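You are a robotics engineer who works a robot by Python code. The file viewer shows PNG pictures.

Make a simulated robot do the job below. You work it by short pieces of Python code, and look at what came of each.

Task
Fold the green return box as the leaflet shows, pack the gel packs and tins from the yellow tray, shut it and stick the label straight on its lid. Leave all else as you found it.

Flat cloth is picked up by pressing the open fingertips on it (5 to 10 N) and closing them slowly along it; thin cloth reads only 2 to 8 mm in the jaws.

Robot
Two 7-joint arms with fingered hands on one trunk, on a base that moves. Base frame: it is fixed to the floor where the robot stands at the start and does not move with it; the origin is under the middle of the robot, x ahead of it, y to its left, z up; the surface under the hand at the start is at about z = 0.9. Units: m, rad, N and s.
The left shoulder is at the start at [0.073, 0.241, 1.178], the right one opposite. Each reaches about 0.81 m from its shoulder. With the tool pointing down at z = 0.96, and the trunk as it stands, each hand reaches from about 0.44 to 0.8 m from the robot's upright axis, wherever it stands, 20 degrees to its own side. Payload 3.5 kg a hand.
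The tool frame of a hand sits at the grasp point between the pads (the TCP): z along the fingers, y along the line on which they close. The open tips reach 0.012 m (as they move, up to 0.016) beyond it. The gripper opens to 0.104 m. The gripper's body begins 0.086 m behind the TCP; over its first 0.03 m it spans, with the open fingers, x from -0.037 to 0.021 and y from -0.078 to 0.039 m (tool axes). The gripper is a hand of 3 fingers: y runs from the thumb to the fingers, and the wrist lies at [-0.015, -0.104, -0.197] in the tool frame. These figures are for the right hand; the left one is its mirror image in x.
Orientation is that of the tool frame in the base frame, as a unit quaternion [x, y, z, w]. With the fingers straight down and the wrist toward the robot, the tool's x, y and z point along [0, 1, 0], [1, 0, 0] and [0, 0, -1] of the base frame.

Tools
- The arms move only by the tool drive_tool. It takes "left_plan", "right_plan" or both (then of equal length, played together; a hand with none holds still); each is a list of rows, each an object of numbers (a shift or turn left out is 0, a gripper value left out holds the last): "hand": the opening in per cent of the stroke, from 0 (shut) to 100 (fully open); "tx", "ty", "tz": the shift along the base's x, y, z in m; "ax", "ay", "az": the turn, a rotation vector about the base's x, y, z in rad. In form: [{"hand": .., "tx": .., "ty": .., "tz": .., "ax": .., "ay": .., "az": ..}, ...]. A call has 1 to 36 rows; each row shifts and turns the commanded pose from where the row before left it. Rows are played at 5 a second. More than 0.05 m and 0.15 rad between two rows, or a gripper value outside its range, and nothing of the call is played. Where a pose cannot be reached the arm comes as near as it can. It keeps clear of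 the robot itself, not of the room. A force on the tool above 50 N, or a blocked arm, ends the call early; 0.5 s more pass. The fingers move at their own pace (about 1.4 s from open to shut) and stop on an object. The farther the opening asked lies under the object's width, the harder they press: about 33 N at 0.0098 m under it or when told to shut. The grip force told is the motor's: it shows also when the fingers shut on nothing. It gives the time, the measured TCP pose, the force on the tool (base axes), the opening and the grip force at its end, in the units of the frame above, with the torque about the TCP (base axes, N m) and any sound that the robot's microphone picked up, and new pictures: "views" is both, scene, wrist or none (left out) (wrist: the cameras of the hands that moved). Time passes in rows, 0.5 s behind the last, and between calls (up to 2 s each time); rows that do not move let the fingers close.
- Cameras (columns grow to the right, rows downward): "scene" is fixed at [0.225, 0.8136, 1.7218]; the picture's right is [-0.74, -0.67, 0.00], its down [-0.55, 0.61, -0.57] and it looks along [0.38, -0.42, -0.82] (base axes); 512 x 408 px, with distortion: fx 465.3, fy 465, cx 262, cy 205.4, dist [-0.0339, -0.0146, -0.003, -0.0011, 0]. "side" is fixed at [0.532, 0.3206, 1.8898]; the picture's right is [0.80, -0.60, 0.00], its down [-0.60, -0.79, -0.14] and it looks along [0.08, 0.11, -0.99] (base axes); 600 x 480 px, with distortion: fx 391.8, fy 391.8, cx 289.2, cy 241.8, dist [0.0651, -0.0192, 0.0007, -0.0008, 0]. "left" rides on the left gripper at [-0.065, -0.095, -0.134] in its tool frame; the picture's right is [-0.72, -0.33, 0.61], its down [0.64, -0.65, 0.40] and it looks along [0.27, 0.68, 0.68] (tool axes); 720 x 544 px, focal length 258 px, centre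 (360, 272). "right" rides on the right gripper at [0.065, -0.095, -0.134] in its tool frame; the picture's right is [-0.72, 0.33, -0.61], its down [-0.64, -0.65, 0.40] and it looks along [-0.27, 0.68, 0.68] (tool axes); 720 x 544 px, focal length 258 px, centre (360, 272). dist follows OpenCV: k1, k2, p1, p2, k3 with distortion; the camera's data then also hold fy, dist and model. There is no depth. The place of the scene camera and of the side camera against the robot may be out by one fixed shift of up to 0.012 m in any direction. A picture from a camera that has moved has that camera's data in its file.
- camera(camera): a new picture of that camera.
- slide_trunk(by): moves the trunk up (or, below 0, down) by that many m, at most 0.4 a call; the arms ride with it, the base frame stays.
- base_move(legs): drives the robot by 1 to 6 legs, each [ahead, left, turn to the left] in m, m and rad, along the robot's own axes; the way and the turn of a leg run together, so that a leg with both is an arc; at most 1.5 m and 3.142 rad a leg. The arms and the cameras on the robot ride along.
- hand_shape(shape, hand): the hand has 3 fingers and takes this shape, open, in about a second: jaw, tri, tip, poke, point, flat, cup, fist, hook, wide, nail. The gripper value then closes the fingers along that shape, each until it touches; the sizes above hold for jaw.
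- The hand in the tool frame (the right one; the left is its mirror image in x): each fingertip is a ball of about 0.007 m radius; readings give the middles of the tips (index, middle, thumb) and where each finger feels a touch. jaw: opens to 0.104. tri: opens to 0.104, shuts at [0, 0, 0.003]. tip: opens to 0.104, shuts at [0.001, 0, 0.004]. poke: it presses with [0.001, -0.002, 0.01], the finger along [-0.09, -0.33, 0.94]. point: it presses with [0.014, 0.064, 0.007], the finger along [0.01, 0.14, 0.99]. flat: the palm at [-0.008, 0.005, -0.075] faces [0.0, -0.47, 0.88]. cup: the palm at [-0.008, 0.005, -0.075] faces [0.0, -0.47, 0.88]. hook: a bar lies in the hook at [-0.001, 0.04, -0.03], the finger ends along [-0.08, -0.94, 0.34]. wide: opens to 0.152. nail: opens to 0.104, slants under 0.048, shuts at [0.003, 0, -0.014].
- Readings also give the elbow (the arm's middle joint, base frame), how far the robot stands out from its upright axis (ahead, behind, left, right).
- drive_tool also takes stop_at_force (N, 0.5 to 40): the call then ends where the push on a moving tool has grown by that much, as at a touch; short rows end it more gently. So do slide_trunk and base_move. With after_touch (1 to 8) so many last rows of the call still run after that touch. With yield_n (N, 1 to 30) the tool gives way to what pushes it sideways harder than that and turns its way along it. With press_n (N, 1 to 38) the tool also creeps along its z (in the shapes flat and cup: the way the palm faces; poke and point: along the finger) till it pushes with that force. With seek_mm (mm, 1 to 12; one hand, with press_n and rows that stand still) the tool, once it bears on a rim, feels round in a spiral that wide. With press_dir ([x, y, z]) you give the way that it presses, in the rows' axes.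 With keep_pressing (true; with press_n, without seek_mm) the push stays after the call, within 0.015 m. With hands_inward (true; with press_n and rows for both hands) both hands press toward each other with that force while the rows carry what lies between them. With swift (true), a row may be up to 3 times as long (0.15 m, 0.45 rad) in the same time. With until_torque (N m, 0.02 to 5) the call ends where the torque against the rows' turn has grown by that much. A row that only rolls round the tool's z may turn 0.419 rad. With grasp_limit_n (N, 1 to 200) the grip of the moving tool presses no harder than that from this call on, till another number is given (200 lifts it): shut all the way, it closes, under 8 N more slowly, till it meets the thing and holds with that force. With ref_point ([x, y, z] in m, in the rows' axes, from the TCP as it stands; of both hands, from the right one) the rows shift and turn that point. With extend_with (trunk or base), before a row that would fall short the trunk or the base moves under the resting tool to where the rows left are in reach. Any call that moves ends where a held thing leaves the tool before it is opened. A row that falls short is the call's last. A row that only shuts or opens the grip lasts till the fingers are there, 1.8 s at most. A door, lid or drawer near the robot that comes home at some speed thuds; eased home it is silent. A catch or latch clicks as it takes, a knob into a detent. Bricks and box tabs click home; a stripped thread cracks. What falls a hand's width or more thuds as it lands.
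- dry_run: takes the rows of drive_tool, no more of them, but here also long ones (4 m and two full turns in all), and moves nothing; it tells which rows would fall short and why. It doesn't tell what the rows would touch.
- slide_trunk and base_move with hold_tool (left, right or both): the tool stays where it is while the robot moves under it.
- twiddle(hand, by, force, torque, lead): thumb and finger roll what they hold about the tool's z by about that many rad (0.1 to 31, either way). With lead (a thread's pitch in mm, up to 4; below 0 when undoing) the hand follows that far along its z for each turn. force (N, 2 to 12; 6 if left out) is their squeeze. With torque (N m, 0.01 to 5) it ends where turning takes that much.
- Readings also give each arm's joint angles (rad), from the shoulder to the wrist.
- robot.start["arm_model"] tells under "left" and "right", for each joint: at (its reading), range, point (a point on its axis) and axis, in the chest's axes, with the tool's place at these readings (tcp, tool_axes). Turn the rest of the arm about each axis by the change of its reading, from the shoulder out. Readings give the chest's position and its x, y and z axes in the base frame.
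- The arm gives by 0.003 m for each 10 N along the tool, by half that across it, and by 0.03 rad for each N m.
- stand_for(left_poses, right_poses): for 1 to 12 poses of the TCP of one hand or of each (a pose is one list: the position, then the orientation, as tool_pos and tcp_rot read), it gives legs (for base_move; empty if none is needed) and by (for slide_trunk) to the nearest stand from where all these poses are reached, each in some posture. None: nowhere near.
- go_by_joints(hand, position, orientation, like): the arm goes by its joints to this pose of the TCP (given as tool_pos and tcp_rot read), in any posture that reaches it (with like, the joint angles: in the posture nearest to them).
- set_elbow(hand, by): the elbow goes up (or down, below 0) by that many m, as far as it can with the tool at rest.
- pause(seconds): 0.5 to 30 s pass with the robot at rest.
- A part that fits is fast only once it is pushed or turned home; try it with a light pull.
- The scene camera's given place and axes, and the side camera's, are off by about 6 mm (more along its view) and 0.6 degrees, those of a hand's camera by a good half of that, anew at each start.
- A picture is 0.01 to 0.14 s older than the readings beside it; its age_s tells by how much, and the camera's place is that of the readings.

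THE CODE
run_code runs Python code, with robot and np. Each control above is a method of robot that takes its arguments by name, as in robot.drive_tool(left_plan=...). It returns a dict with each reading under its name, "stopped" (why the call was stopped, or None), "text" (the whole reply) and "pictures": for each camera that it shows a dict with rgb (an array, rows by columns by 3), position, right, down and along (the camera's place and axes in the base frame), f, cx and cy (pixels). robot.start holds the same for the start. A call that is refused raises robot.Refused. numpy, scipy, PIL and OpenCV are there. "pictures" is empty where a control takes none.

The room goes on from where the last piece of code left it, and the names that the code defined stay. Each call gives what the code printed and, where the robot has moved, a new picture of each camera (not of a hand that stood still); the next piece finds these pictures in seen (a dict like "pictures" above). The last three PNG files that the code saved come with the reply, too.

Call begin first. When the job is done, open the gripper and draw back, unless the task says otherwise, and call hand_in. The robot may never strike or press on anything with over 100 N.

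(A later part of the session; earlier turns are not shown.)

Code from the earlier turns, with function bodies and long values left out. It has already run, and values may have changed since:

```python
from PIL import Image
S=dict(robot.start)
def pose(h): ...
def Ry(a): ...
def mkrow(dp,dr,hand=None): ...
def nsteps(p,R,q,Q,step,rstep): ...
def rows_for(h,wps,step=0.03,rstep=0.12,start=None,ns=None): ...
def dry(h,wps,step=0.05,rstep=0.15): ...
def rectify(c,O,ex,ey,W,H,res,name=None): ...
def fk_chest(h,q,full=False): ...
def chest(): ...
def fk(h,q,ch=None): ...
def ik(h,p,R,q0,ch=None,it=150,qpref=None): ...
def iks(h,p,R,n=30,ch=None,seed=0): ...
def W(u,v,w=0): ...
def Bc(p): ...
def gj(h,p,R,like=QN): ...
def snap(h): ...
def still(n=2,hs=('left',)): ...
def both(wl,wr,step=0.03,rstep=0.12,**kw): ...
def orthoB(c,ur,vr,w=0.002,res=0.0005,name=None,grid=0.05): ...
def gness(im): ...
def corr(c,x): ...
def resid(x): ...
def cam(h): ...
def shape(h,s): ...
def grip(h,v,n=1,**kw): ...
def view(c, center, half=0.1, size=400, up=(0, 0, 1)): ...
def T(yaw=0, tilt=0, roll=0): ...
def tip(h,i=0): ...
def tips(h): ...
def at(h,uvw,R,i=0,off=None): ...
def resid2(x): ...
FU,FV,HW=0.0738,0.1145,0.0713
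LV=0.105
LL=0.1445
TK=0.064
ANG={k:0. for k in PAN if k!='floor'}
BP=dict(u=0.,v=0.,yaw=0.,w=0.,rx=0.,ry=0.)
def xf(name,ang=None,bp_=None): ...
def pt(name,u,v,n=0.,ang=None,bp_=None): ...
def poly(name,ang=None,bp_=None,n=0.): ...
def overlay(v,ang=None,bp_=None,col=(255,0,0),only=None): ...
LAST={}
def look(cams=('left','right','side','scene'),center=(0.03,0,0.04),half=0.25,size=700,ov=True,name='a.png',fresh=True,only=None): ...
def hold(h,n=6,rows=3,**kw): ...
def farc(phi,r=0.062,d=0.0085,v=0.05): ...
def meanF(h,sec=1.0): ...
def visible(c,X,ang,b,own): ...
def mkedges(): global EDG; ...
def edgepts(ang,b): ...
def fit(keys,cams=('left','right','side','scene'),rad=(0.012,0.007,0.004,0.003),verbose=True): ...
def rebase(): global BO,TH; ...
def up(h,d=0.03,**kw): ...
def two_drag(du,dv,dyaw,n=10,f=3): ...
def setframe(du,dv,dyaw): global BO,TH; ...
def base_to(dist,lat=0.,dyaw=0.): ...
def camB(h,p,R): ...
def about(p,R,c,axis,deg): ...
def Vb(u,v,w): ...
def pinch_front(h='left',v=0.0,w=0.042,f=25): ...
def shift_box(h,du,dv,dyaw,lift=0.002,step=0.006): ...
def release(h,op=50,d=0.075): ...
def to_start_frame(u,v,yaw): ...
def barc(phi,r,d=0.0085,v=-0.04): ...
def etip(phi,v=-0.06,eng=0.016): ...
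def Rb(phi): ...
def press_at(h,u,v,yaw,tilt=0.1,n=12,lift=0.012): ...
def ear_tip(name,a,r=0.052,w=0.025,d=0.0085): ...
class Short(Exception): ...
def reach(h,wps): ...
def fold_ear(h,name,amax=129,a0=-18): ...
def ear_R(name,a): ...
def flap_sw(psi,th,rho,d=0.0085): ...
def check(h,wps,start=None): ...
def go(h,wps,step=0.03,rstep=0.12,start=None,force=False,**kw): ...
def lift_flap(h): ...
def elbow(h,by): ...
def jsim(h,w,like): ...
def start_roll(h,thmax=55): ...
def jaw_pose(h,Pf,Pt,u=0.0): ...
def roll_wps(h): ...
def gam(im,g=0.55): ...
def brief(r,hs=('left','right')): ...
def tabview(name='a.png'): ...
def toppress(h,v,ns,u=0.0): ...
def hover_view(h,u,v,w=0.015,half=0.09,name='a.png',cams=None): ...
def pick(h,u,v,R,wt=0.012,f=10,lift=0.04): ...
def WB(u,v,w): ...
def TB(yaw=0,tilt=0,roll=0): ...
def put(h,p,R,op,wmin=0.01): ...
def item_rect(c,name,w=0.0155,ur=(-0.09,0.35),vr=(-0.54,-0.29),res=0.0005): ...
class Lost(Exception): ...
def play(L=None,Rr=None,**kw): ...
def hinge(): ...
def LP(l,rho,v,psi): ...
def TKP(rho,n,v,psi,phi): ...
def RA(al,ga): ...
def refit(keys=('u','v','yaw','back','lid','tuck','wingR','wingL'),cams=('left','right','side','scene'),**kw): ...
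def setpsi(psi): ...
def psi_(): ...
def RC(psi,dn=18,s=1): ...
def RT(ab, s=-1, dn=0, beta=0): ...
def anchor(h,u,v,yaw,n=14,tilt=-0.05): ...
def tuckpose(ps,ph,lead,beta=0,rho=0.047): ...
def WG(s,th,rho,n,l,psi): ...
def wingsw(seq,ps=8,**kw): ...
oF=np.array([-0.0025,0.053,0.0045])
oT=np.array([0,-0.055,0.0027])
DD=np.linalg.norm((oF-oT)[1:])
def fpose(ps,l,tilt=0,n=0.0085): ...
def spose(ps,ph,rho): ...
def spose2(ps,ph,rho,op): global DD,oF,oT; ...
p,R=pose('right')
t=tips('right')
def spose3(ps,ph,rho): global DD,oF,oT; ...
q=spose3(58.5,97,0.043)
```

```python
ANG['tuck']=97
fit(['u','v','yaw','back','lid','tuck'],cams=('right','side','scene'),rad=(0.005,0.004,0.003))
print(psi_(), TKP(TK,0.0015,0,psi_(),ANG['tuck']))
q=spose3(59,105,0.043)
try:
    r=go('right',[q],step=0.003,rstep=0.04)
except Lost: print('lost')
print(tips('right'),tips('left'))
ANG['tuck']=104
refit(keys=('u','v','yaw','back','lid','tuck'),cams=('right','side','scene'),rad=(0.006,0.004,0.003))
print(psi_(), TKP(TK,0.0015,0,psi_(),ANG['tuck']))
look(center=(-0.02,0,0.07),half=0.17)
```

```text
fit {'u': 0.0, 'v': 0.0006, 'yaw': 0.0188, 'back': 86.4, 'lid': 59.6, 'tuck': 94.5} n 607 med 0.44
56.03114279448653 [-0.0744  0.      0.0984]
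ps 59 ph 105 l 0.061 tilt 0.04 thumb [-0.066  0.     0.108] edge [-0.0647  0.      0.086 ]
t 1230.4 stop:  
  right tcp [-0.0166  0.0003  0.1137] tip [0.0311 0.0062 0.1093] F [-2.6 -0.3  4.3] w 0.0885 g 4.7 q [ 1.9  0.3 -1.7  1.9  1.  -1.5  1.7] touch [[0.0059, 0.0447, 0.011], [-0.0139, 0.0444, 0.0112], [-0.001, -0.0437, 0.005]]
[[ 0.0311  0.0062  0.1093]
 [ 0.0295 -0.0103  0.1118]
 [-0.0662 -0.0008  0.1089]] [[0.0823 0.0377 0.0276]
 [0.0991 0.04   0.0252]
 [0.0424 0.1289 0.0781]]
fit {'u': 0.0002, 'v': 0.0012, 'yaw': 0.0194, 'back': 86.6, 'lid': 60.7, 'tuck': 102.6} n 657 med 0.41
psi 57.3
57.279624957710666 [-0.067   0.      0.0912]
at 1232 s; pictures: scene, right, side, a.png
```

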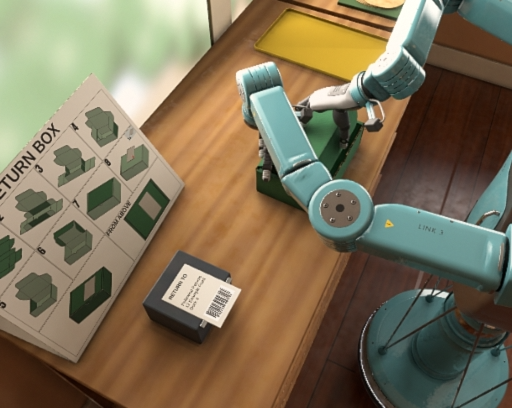

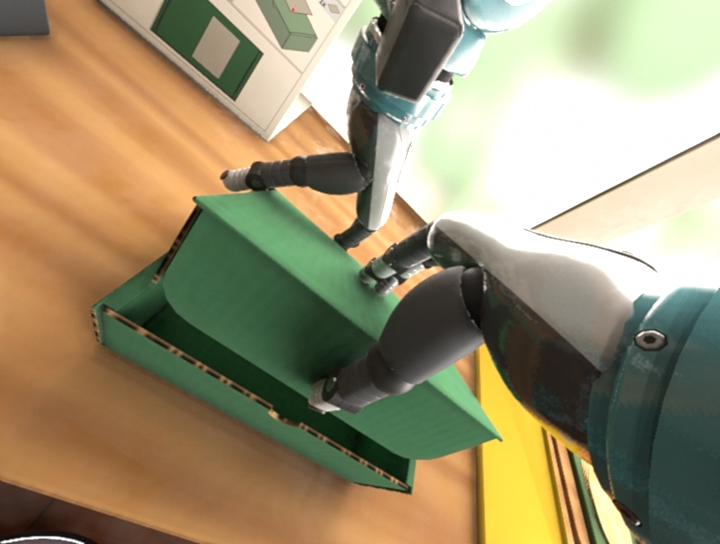

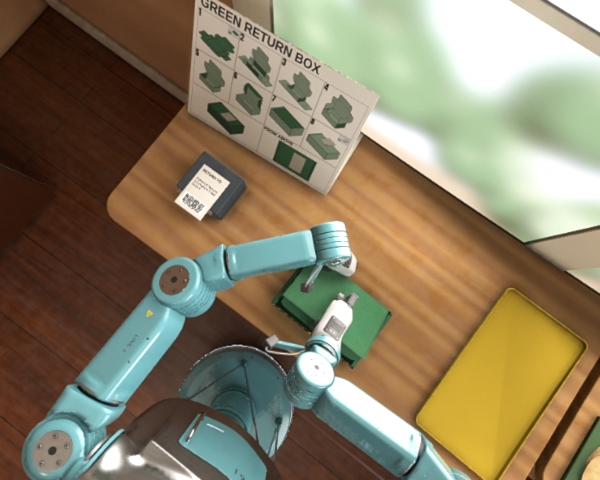

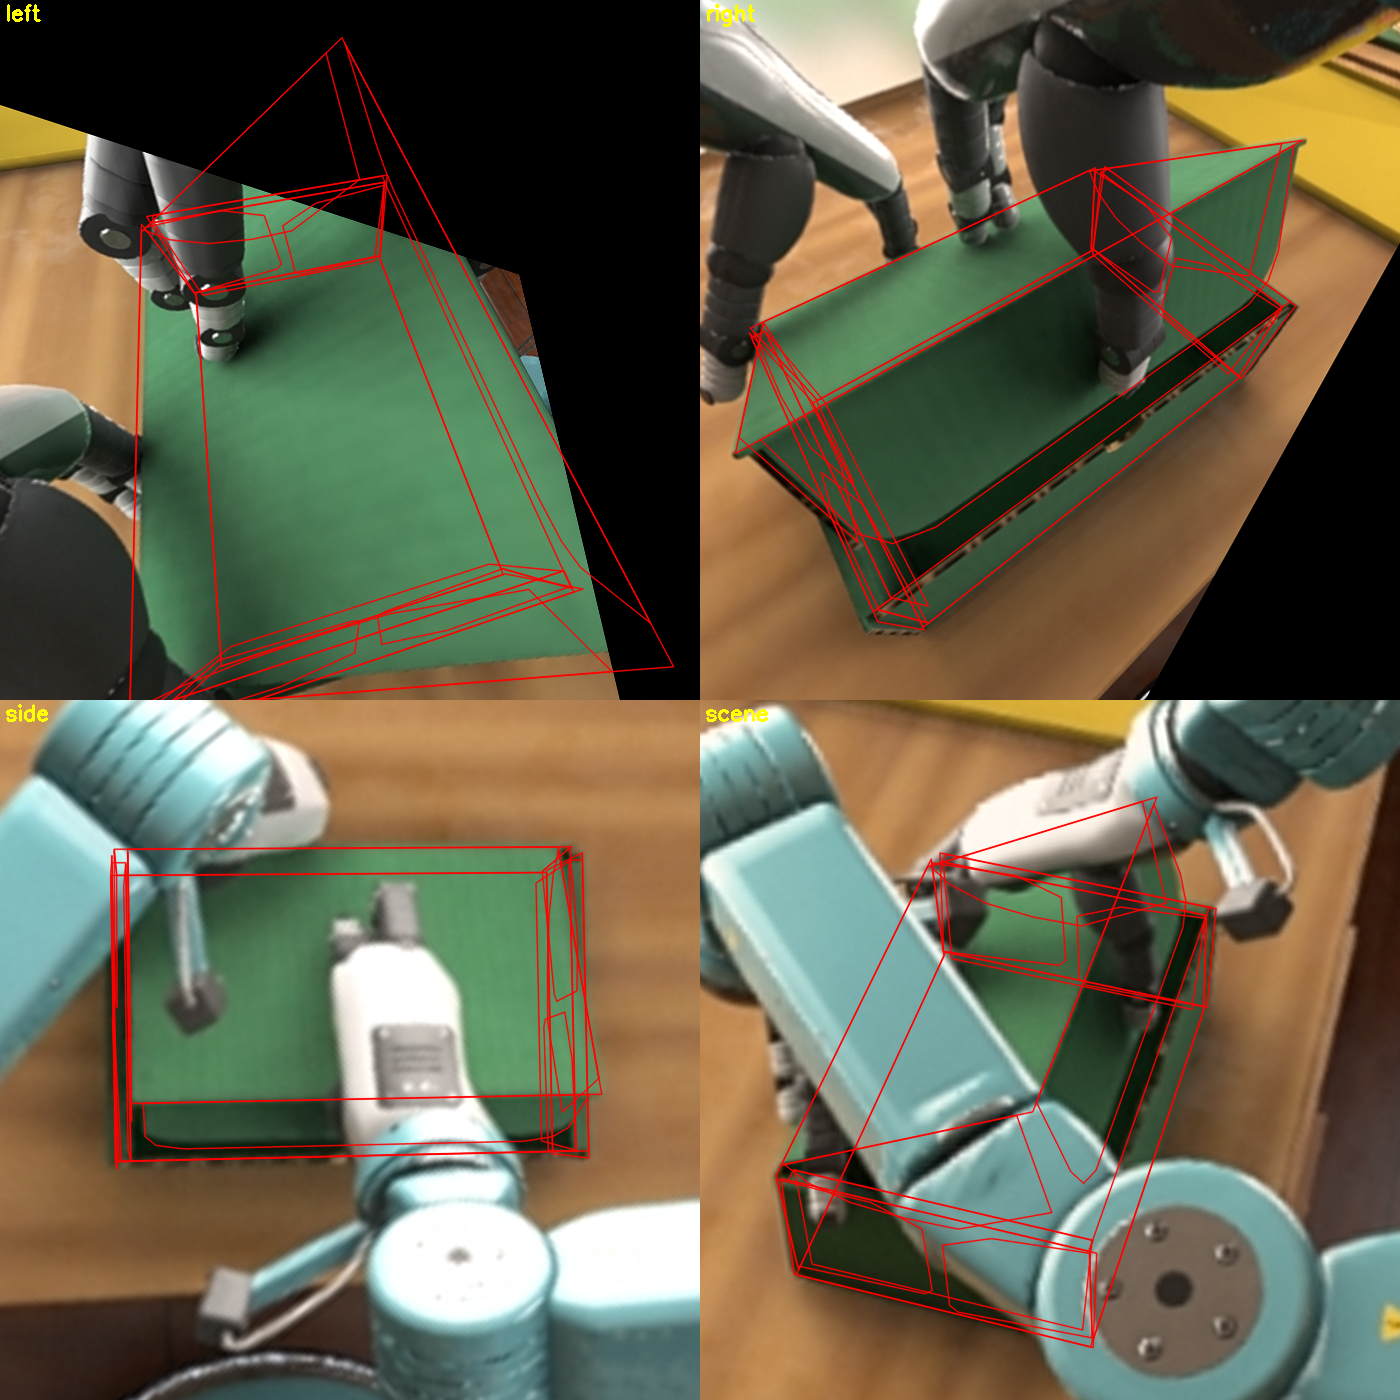

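```python
qs=[spose3(63,104,0.043),spose3(67,104,0.042),spose3(70,103.5,0.040)]
try:
    r=go('right',qs,step=0.003,rstep=0.04,stop_at_force=8)
except Lost: print('lost')
print(tips('right'),tips('left'))
ANG['tuck']=102; ANG['lid']=90-ANG['back']+68.5
refit(keys=('u','v','yaw','back','lid','tuck'),cams=('right','side','scene'),rad=(0.006,0.004,0.003))
print(psi_(), TKP(TK,0.0015,0,psi_(),ANG['tuck']))
look(center=(-0.02,0,0.07),half=0.17)
```

```text
ps 63 ph 104 l 0.061 tilt 0.12 thumb [-0.069  0.     0.098] edge [-0.0666  0.      0.0763]
ps 67 ph 104 l 0.061 tilt 0.18 thumb [-0.07   0.     0.089] edge [-0.0665  0.      0.0662]
ps 70 ph 103.5 l 0.06 tilt 0.21 thumb [-0.071  0.     0.083] edge [-0.0665  0.      0.0587]
t 1235.9 stop:  
  right tcp [-0.0214  0.0013  0.0969] tip [0.0267 0.0068 0.1002] F [-1.6 -0.4  4.4] w 0.0885 g 4.7 q [ 1.9  0.2 -1.8  2.   0.8 -1.6  1.9] touch [[0.0051, 0.0442, 0.0101], [-0.0128, 0.0464, 0.0117], [-0.0003, -0.0422, 0.006]]
[[ 0.0267  0.0068  0.1002]
 [ 0.0244 -0.0093  0.1029]
 [-0.0671  0.0014  0.0833]] [[0.0813 0.0416 0.0287]
 [0.0996 0.0416 0.0262]
 [0.0426 0.1305 0.0791]]
fit {'u': -0.0001, 'v': 0.0013, 'yaw': 0.0179, 'back': 87.0, 'lid': 69.7, 'tuck': 100.9} n 617 med 0.53
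psi 66.7
66.70356255776761 [-0.0704  0.      0.0677]
at 1237 s; pictures: scene, right, side, a.png
```

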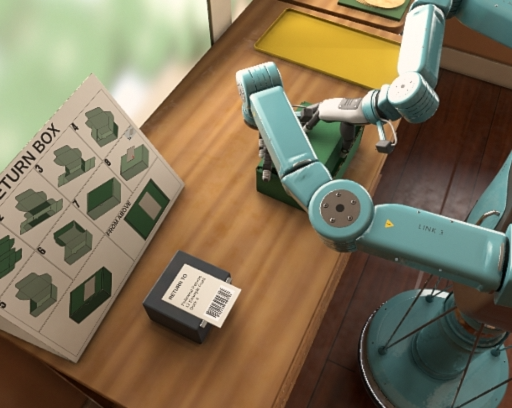

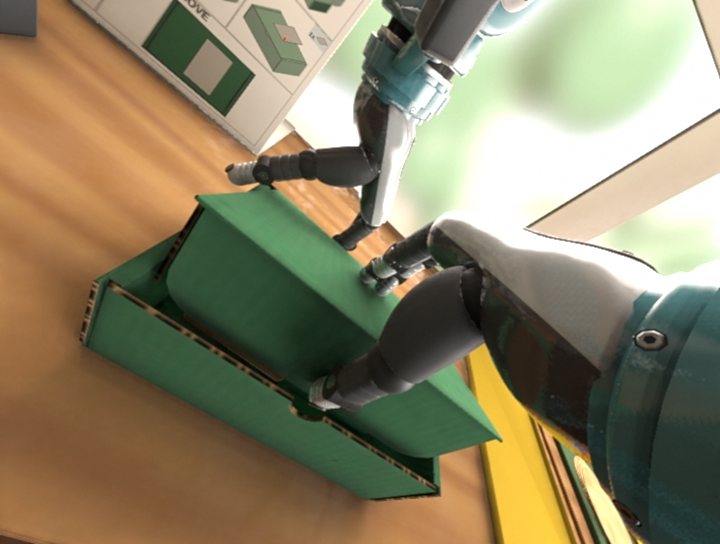

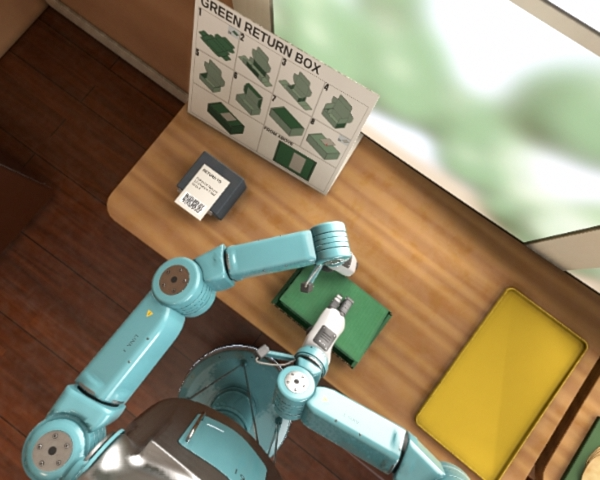

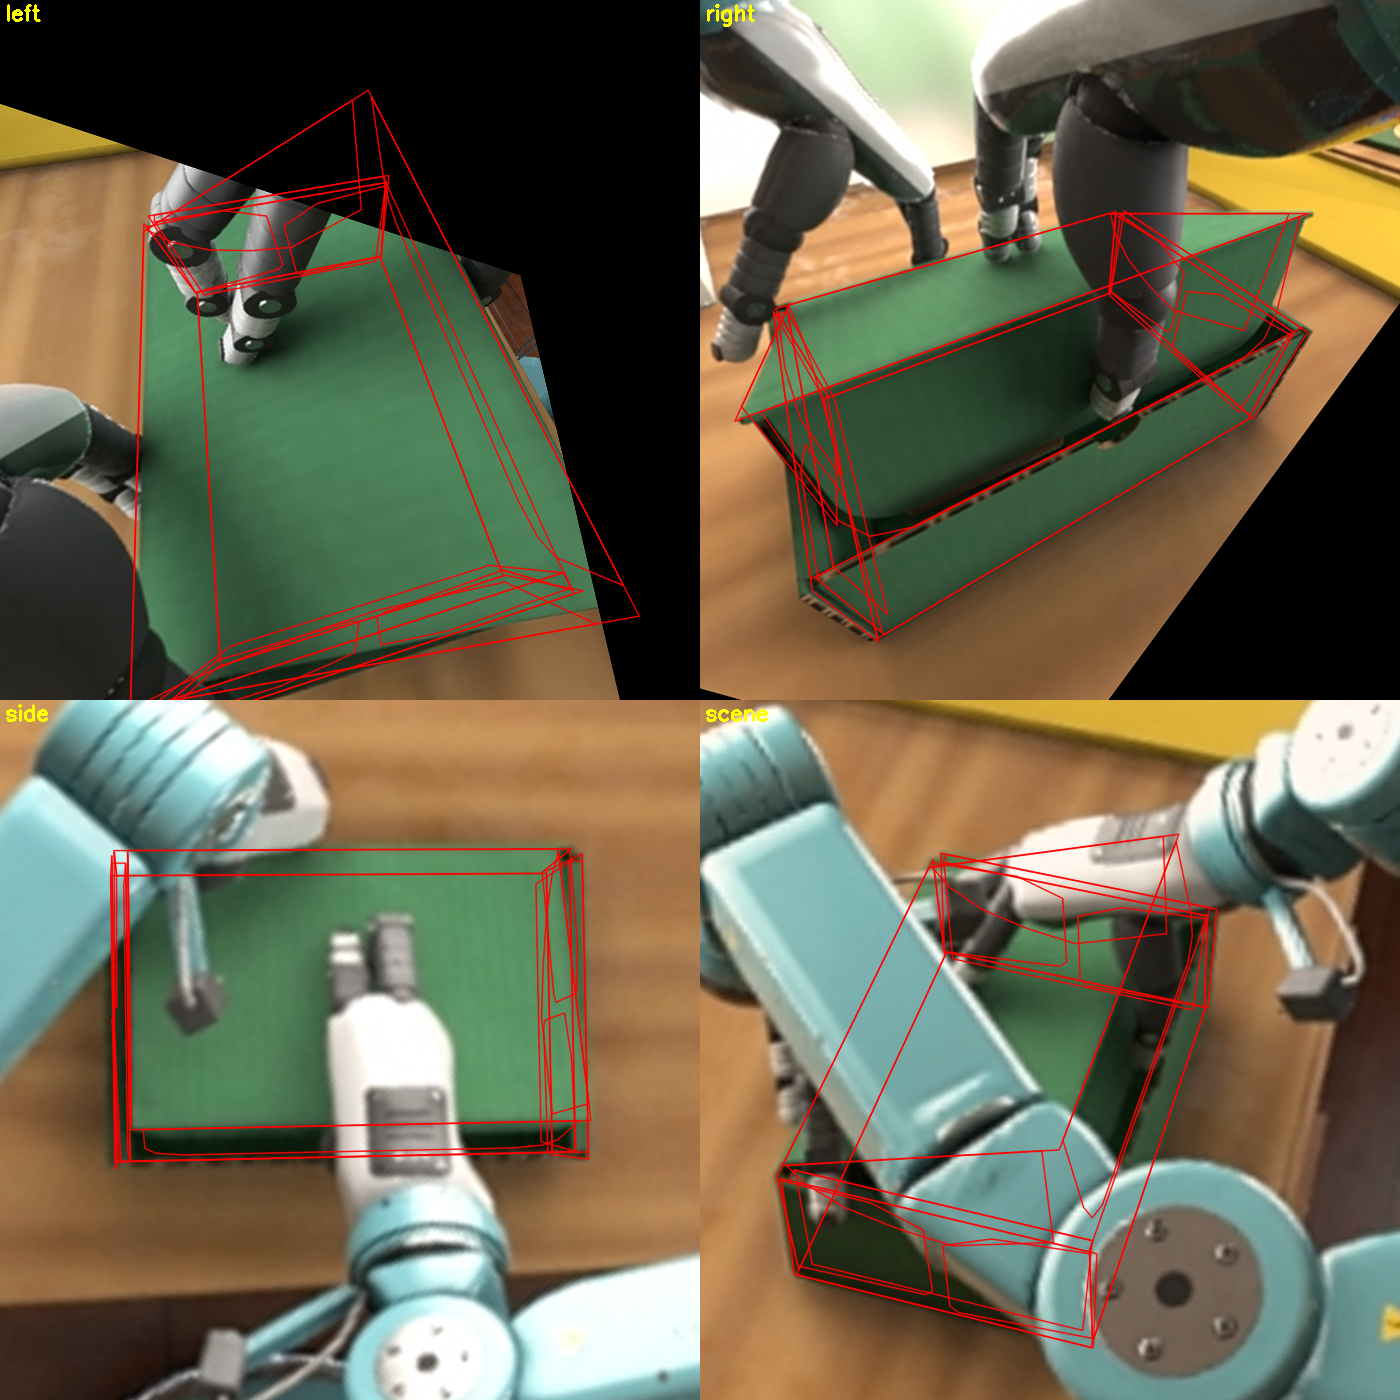

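```python
ANG['tuck']=108
fit(['u','v','yaw','back','lid','tuck'],cams=('right','side','scene'),rad=(0.004,0.003))
print(psi_(), TKP(TK,0.0015,0,psi_(),ANG['tuck']))
c=LAST['right']
v=view(c,W(-0.07,0.02,0.07),0.1,1100)
im=v['rgb'].astype(np.float32)/255
Image.fromarray((255*im**0.5).astype(np.uint8)).save('a.png')
```

```text
fit {'u': -0.0001, 'v': 0.0014, 'yaw': 0.0165, 'back': 87.1, 'lid': 69.8, 'tuck': 107.2} n 632 med 0.51
66.88724495420146 [-0.0635  0.      0.0659]
at 1237 s; pictures: a.png
```

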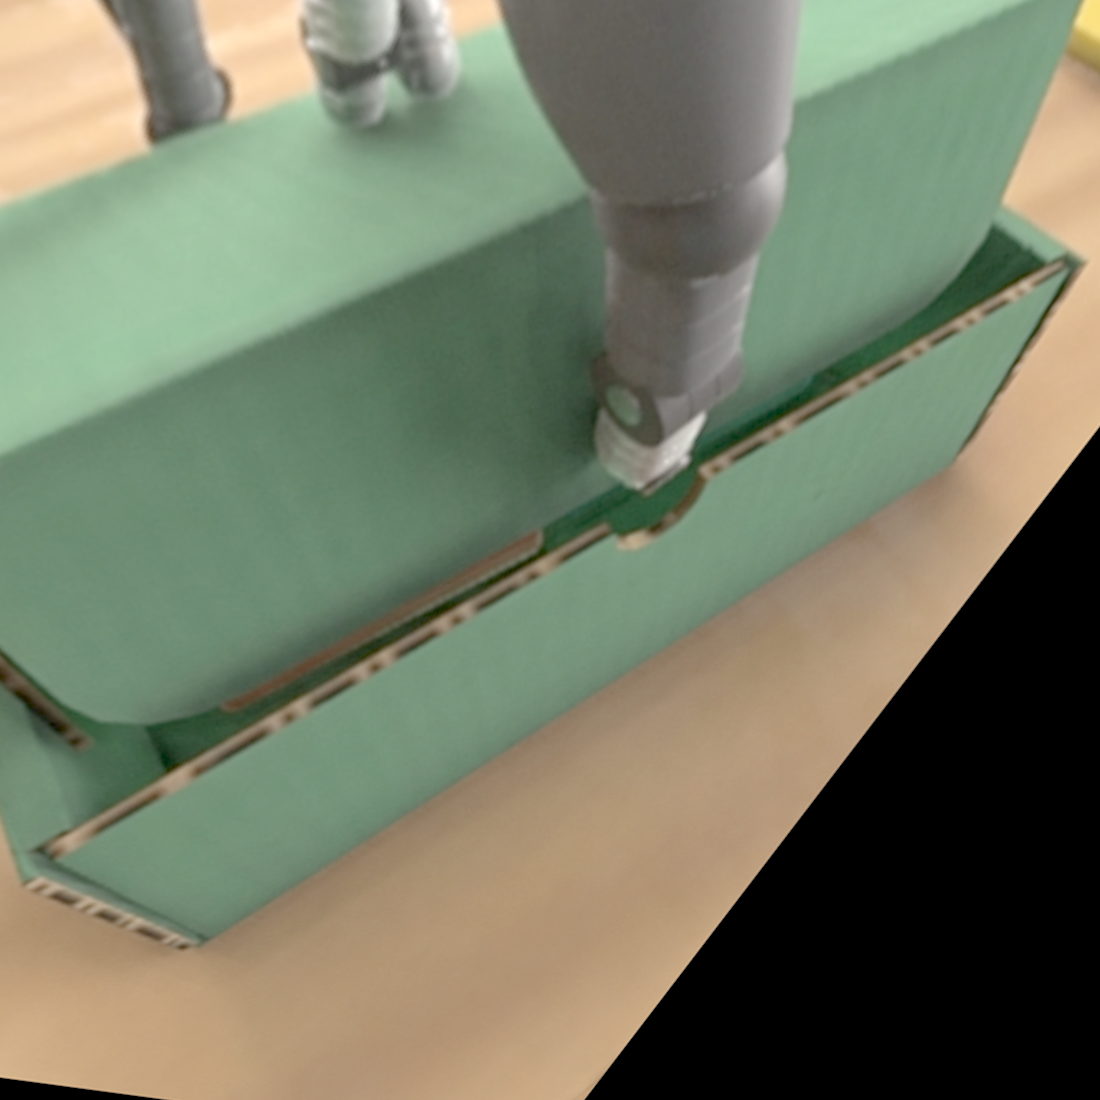

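```python
def fp2(ps,l,tilt,n=0.006):
    p,R=pose('right'); t=[R.inv().apply(W(*x)-p) for x in tips('right')]
    oF=(t[0]+t[1])/2
    q=at('right',LP(l,-n,0,ps),T(0,tilt),off=oF)
    print(ps,l,tilt,'fing',LP(l,-n,0,ps).round(4),'thumb',Bc(q[0]+q[1].apply(t[2])).round(4))
    return q
qs=[fp2(70,0.063,0.16),fp2(74,0.069,0.10)]
try:
    r=go('right',qs,step=0.002,rstep=0.03,stop_at_force=8)
except Lost: print('lost')
print(tips('right'),tips('left'))
ANG['tuck']=95; ANG['lid']=90-ANG['back']+74
refit(keys=('u','v','yaw','back','lid'),cams=('right','side','scene'),rad=(0.006,0.004,0.003))
look(center=(-0.02,0,0.07),half=0.17)
```

```text
70 0.063 0.16 fing [0.0203 0.     0.0999] thumb [-0.0731  0.0029  0.0858]
74 0.069 0.1 fing [0.0128 0.     0.0975] thumb [-0.0813  0.003   0.0891]
t 1241.3 stop:  
  right tcp [-0.0333  0.0007  0.0979] tip [0.0121 0.0054 0.0972] F [2.  0.9 4.3] w 0.0865 g 8.8 q [ 1.9  0.3 -1.7  2.   0.9 -1.6  1.9] touch [[0.0049, 0.0424, 0.011], [-0.0126, 0.0453, 0.0122], [0.0003, -0.0381, 0.0045]]
[[ 0.0121  0.0054  0.0972]
 [ 0.0127 -0.0103  0.0996]
 [-0.0755  0.0011  0.089 ]] [[0.0861 0.0362 0.0279]
 [0.1009 0.0424 0.0264]
 [0.044  0.1313 0.0791]]
fit {'u': -0.001, 'v': 0.0019, 'yaw': 0.0183, 'back': 90.6, 'lid': 71.6} n 513 med 0.48
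psi 72.2
at 1243 s; pictures: scene, right, side, a.png
```

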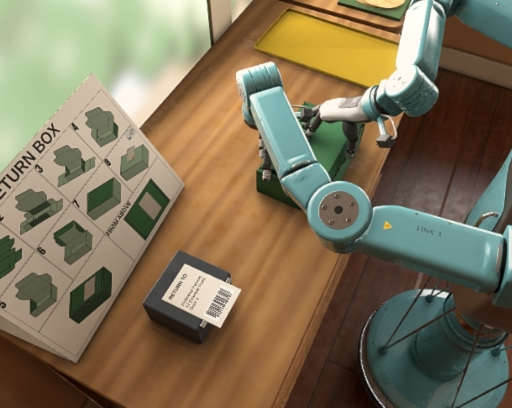

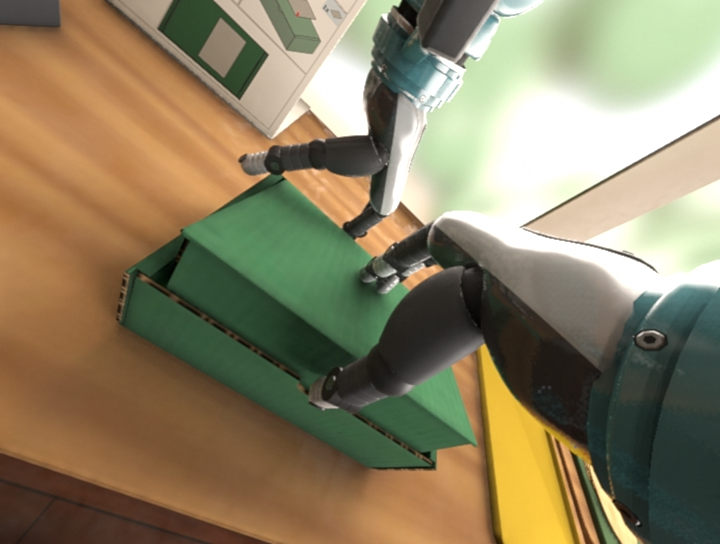

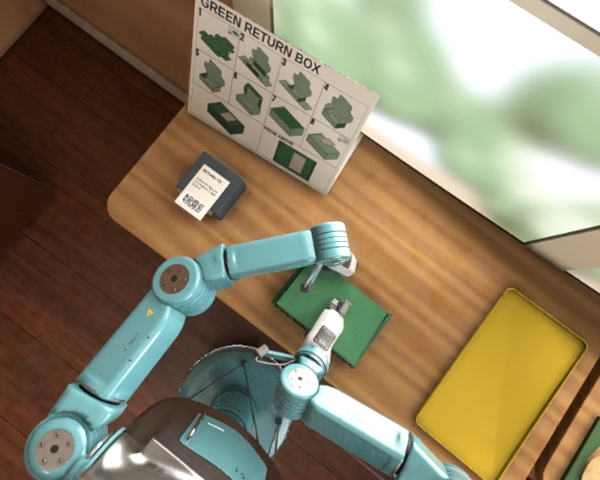

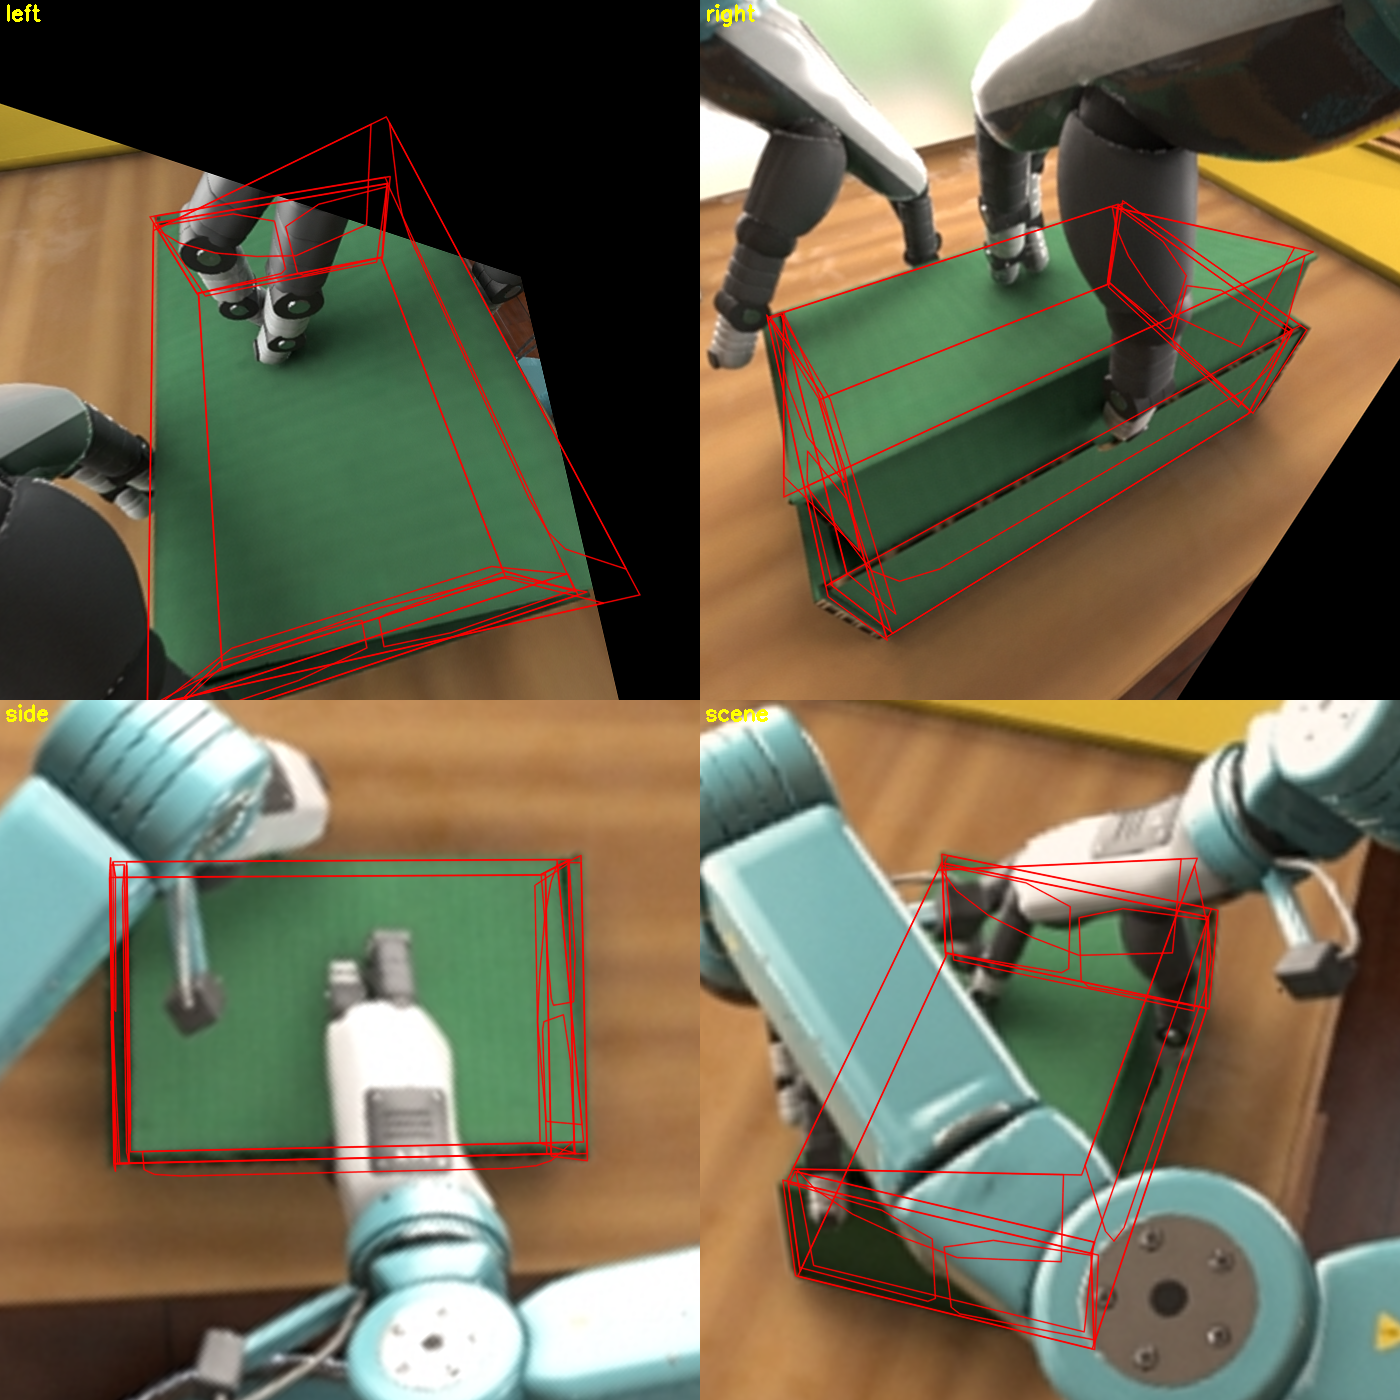

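```python
oF100=np.array([-0.0025,0.059,0.004]); oT100=np.array([0,-0.06,0.002])
def fp3(ps,l,tilt,n=0.006,v=0):
    q=at('right',LP(l,-n,v,ps),T(0,tilt),off=oF100)
    print(ps,l,tilt,'fing',LP(l,-n,v,ps).round(4),'thumb',Bc(q[0]+q[1].apply(oT100)).round(4))
    return q
q=fp3(74,0.064,0.06)
rows=rows_for('right',[q],0.003,0.03,None)
n=len(rows); print(n)
for i,rw in enumerate(rows): rw['hand']=float(min(100,84+16*(i+1)/n))
try: r=play(Rr=rows)
except Lost: print('lost')
print(tips('right'))
qs=[fp3(77,0.064,-0.02),fp3(81,0.066,-0.08)]
try:
    r=go('right',qs,step=0.002,rstep=0.03,stop_at_force=10)
except Lost: print('lost')
print(tips('right'),tips('left'))
ANG['tuck']=95; ANG['lid']=90-ANG['back']+80
refit(keys=('u','v','yaw','back','lid'),cams=('right','side','scene'),rad=(0.006,0.004,0.003))
look(center=(-0.02,0,0.07),half=0.17)
```

```text
74 0.064 0.06 fing [0.0132 0.     0.0962] thumb [-0.1057  0.0025  0.0911]
5
t 1246.3 stop:  
  right tcp [-0.0469  0.0031  0.0976] tip [0.0139 0.0095 0.0981] F [0.8 0.1 2.6] w 0.0986 g 0.1 q [ 1.9  0.2 -1.7  2.   1.  -1.6  1.8] touch [-, [-0.0115, 0.0634, 0.01], -]
[[ 0.0139  0.0095  0.0981]
 [ 0.0162 -0.0084  0.0969]
 [-0.1058  0.0025  0.0941]]
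77 0.064 -0.02 fing [0.012 0.    0.093] thumb [-0.1069  0.0025  0.0974]
81 0.066 -0.08 fing [0.0088 0.     0.089 ] thumb [-0.1097  0.0025  0.1006]
t 1247.8 stop:  
  right tcp [-0.0484  0.0023  0.0978] tip [0.0098 0.0083 0.0902] F [2.4 0.  5.1] w 0.0968 g 0.0 q [ 1.9  0.3 -1.7  1.9  1.1 -1.6  1.7] touch [-, [-0.0097, 0.0628, 0.0107], -]
[[ 0.0098  0.0083  0.0902]
 [ 0.0117 -0.0087  0.0903]
 [-0.1079  0.0019  0.0999]] [[0.085  0.0359 0.0266]
 [0.0997 0.0421 0.0251]
 [0.043  0.1311 0.0778]]
fit {'u': -0.0004, 'v': 0.0024, 'yaw': 0.0165, 'back': 91.2, 'lid': 80.0} n 548 med 0.37
psi 81.2
at 1249 s; pictures: scene, right, side, a.png
```

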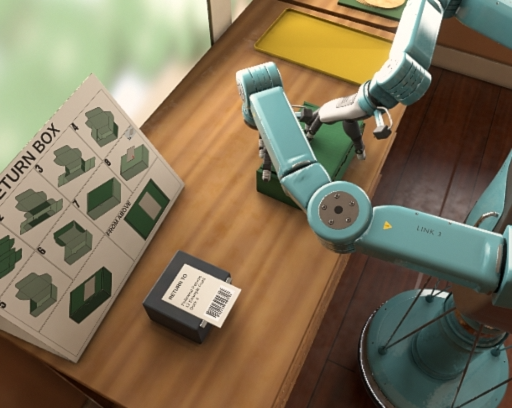

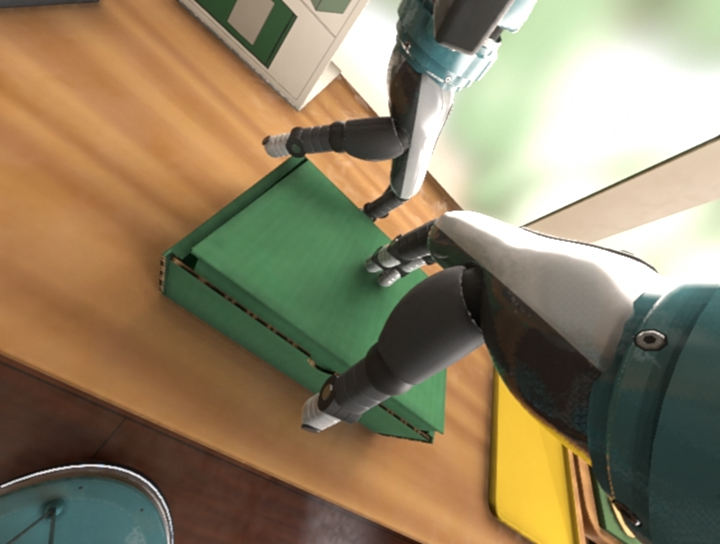

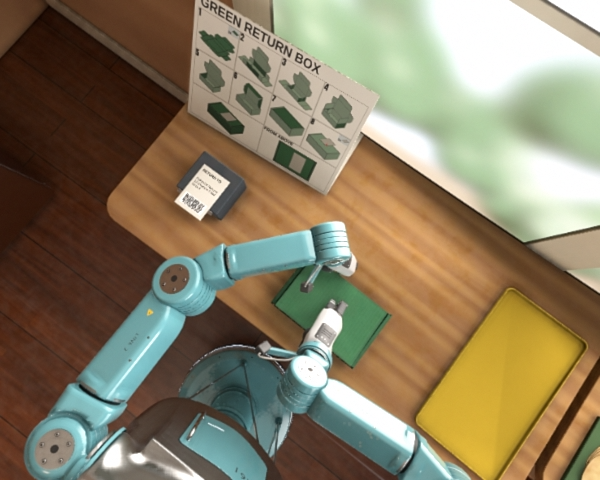

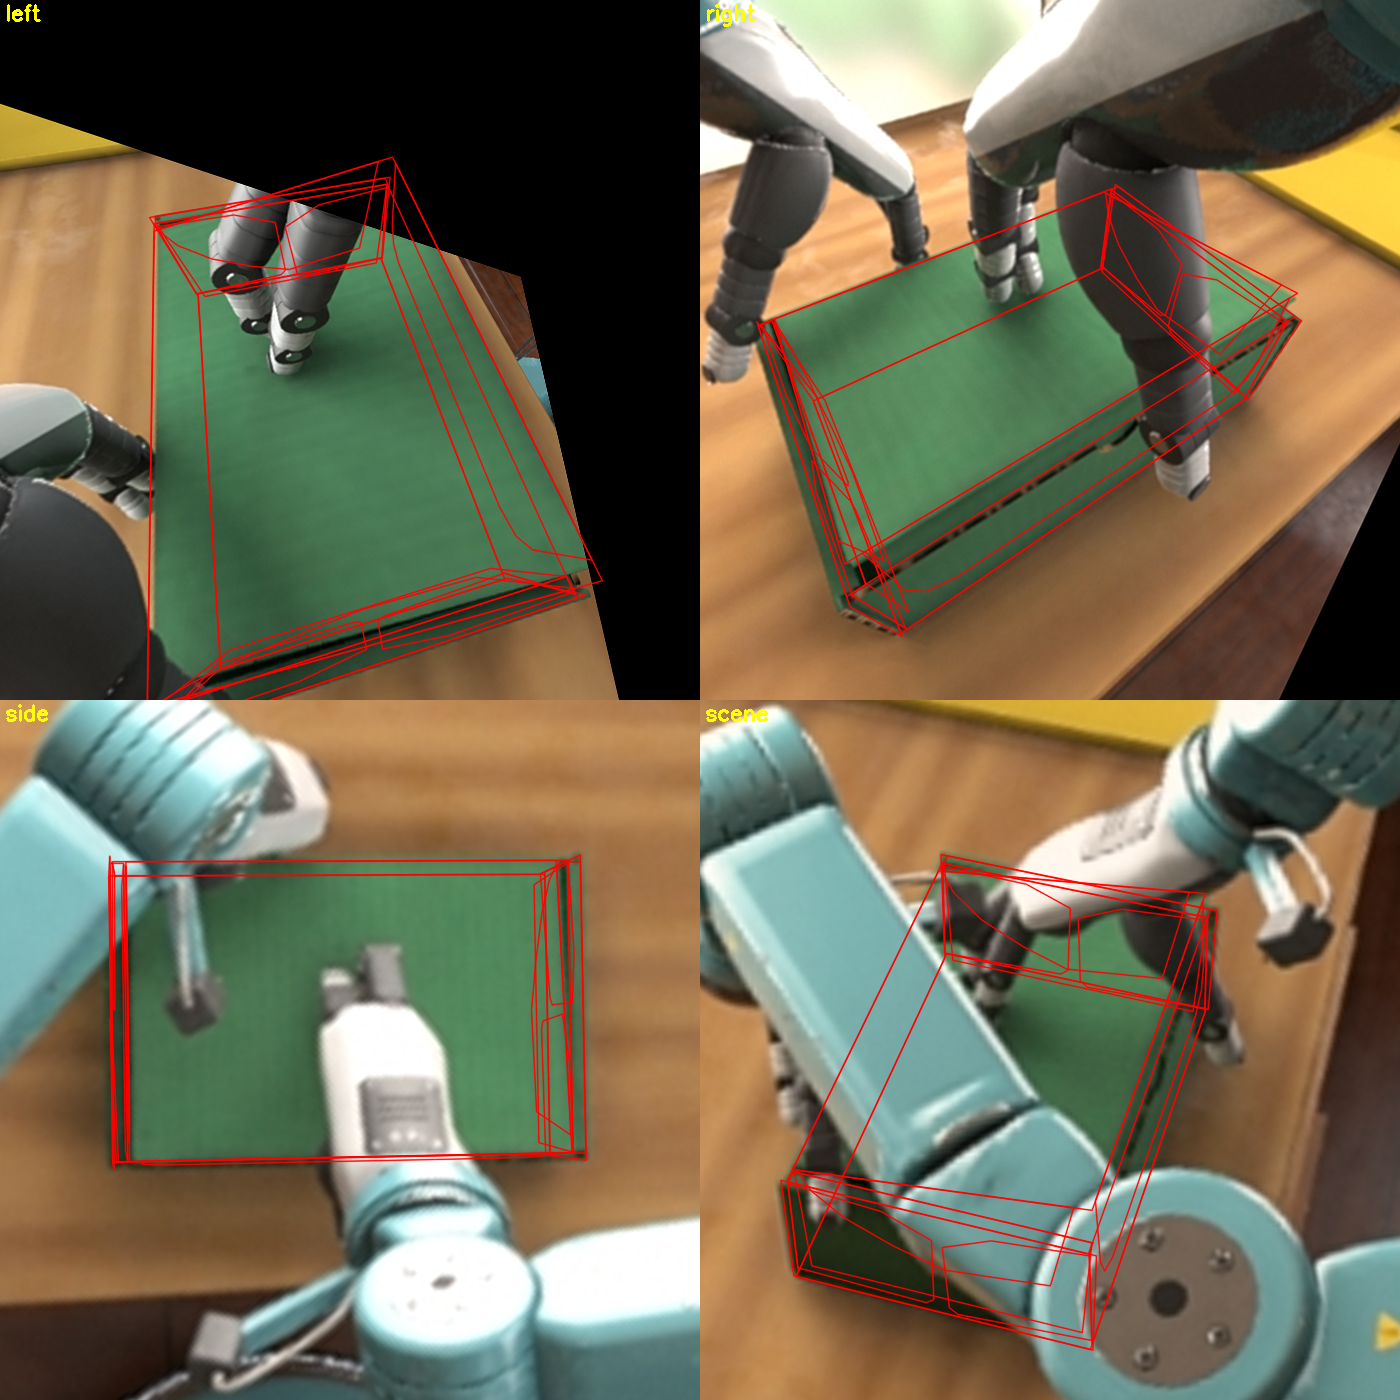

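```python
qs=[fp3(84,0.08,-0.08),fp3(86,0.11,-0.08)]
try:
    r=go('right',qs,step=0.003,rstep=0.03,stop_at_force=8)
except Lost: print('lost')
print(tips('right'))
for k in range(8):
    p,R=pose('right')
    r=play(Rr=[mkrow([0,0,-0.001],[0,0,0])]*2+[mkrow([0,0,0],[0,0,0])]*2,stop_at_force=10)
    F=meanF(r,'right') if False else None
    print(tips('right')[:2,2])
    Fz=S['right']['force'][2] if 'force' in S['right'] else None
    if Fz is None: print(S['right'].keys()); break
    if Fz>12 or r['stopped']: break
```

```text
84 0.08 -0.08 fing [-0.0066  0.      0.0871] thumb [-0.1251  0.0025  0.0986]
86 0.11 -0.08 fing [-0.037   0.      0.0864] thumb [-0.1555  0.0025  0.0979]
t 1255.2 stop:  
  right tcp [-0.0972  0.0031  0.0928] tip [-0.0391  0.0086  0.0841] F [ 0.5 -0.3  2.7] w 0.0969 g 0.1 q [ 1.9  0.2 -1.6  2.1  1.2 -1.6  1.9] touch [-, [-0.0088, 0.0628, 0.0112], -]
[[-0.0391  0.0086  0.0841]
 [-0.0383 -0.0082  0.0826]
 [-0.1566  0.0032  0.096 ]]
t 1256.2 stop:  
  right tcp [-0.0964  0.0028  0.0906] tip [-0.0383  0.0083  0.0818] F [-0.   0.8  2.2] w 0.0962 g 0.0 q [ 1.9  0.2 -1.7  2.1  1.2 -1.6  1.9] touch [-, [-0.0092, 0.0619, 0.0108], -]
[0.0818 0.0826]
Traceback (most recent call last):
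  File "code146", line 11, in <module>
    Fz=S['right']['force'][2] if 'force' in S['right'] else None
                                            ~^^^^^^^^^
KeyError: 'right'
at 1256 s; pictures: scene, right, side
```

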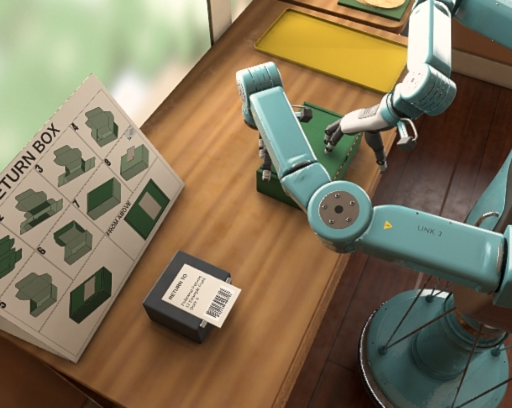

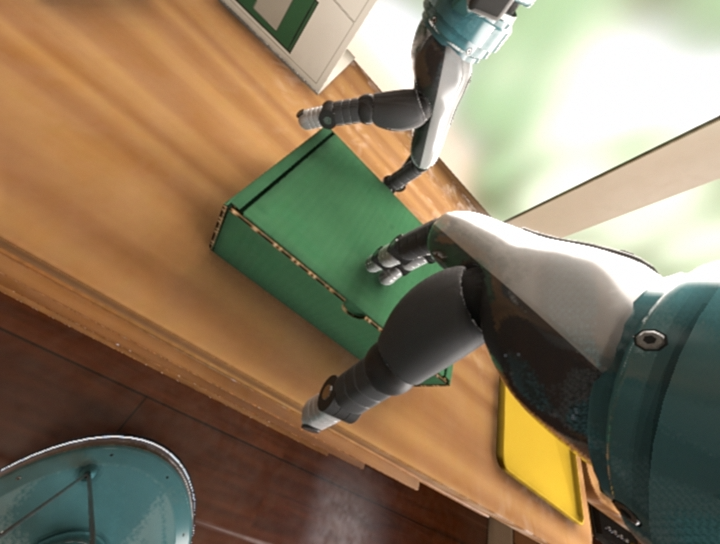

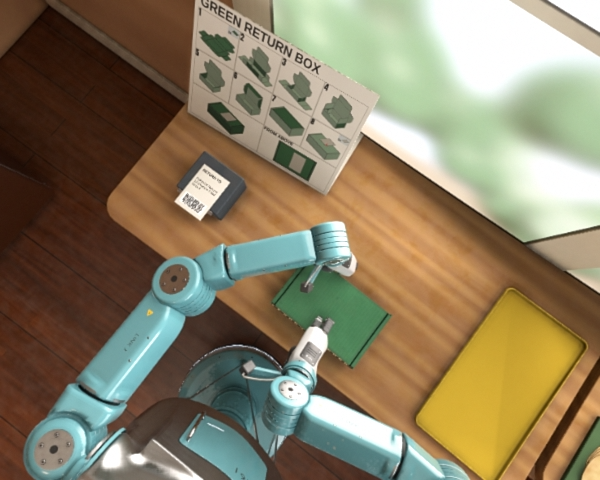

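```python
print([k for k in S.keys()])
for k in range(8):
    r=play(Rr=[mkrow([0,0,-0.001],[0,0,0])]*2+[mkrow([0,0,0],[0,0,0])]*2,stop_at_force=8)
    print(tips('right')[:2,2])
    if r['stopped'] or tips('right')[0,2]<0.0745: break
```

```text
['stopped', 'text', 'time', 'left_tool_pos', 'left_tcp_rot', 'left_force', 'left_wrist_torque', 'left_width', 'left_grasp_force', 'left_shape', 'left_fingertips', 'left_joint angles', 'left_elbow', 'right_tool_pos', 'right_tcp_rot', 'right_force', 'right_wrist_torque', 'right_width', 'right_grasp_force', 'right_shape', 'right_fingertips', 'right_joint angles', 'right_elbow', 'trunk travel left (down, up)', 'robot x, y, heading', 'stands out', 'chest position', 'chest axes', 'pictures', 'arm_model', 'left hand out of reach, approached as far as the arm can', "left joints allow a turn about the tool's z of", "right joints allow a turn about the tool's z of", 'left_mean force', 'right_mean force', 'right_touch', 'stopped in row 18 (right hand)', 'right_still pressing with', 'left_touch', 'right hand out of reach, approached as far as the arm can', 'left_still pressing with', 'stopped in row 9 (right hand)', 'stopped in row 6 (right hand)', 'heard', 'stopped in row 5 (right hand)', 'stopped in row 2 (right hand)', 'stopped in row 8 (right hand)']
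t 1259.3 stop:  
  right tcp [-0.0957  0.0033  0.0892] tip [-0.0376  0.0087  0.0804] F [ 1.7 -0.1  0.5] w 0.0962 g 0.0 q [ 1.9  0.2 -1.7  2.1  1.1 -1.6  1.9] touch [-, [-0.0094, 0.0613, 0.0105], -]
[0.0804 0.0801]
t 1260.3 stop:  
  right tcp [-0.0957  0.0033  0.0887] tip [-0.0376  0.0089  0.0802] F [-0.2 -0.   4.1] w 0.0965 g 0.0 q [ 1.9  0.2 -1.7  2.1  1.1 -1.6  1.9] touch [-, [-0.0097, 0.0606, 0.0117], -]
[0.0802 0.0799]
t 1261.3 stop:  
  right tcp [-0.0975  0.0038  0.0862] tip [-0.0394  0.0095  0.0778] F [0.3 0.8 5.7] w 0.0967 g 0.1 q [ 1.9  0.2 -1.7  2.1  1.1 -1.6  1.9] touch [-, [-0.0095, 0.0617, 0.0115], -]
[0.0778 0.0774]
t 1262.3 stop:  
  right tcp [-0.0968  0.0024  0.0867] tip [-0.0386  0.0082  0.0787] F [-2.3  0.9  8.1] w 0.0967 g 0.0 q [ 1.9  0.2 -1.7  2.1  1.1 -1.6  1.9] touch [-, [-0.0099, 0.062, 0.0105], -]
[0.0787 0.0783]
t 1263.5 stop:  
  right tcp [-0.0965  0.0023  0.0864] tip [-0.0382  0.008   0.0789] F [-3.2  1.1 13.2] w 0.0964 g 0.0 q [ 1.9  0.2 -1.7  2.1  1.1 -1.6  1.9] touch [-, [-0.0096, 0.0603, 0.0116], -]
[0.0789 0.0786]
t 1264.5 stop:  
  right tcp [-0.0974  0.0038  0.0852] tip [-0.0392  0.0096  0.078 ] F [-3.8 -0.9 14.5] w 0.0963 g 0.0 q [ 1.9  0.2 -1.7  2.1  1.1 -1.6  1.9] touch [-, [-0.0102, 0.0619, 0.0106], -]
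[0.078  0.0777]
t 1265.8 stop:  
  right tcp [-0.0969  0.0048  0.0846] tip [-0.0385  0.0102  0.0779] F [-4.7 -0.5 18.4] w 0.0965 g 0.2 q [ 1.9  0.2 -1.7  2.1  1.1 -1.6  1.9] touch [-, [-0.0095, 0.0623, 0.0113], -]
[0.0779 0.0776]
t 1267.1 stop:  
  right tcp [-0.0944  0.0031  0.0851] tip [-0.0361  0.0086  0.0787] F [-3.7 -0.4 20.9] w 0.0965 g 0.1 q [ 1.9  0.2 -1.7  2.1  1.1 -1.6  1.9] touch [-, [-0.0099, 0.0644, 0.011], -]
[0.0787 0.0779]
at 1267 s; pictures: scene, right, side
```

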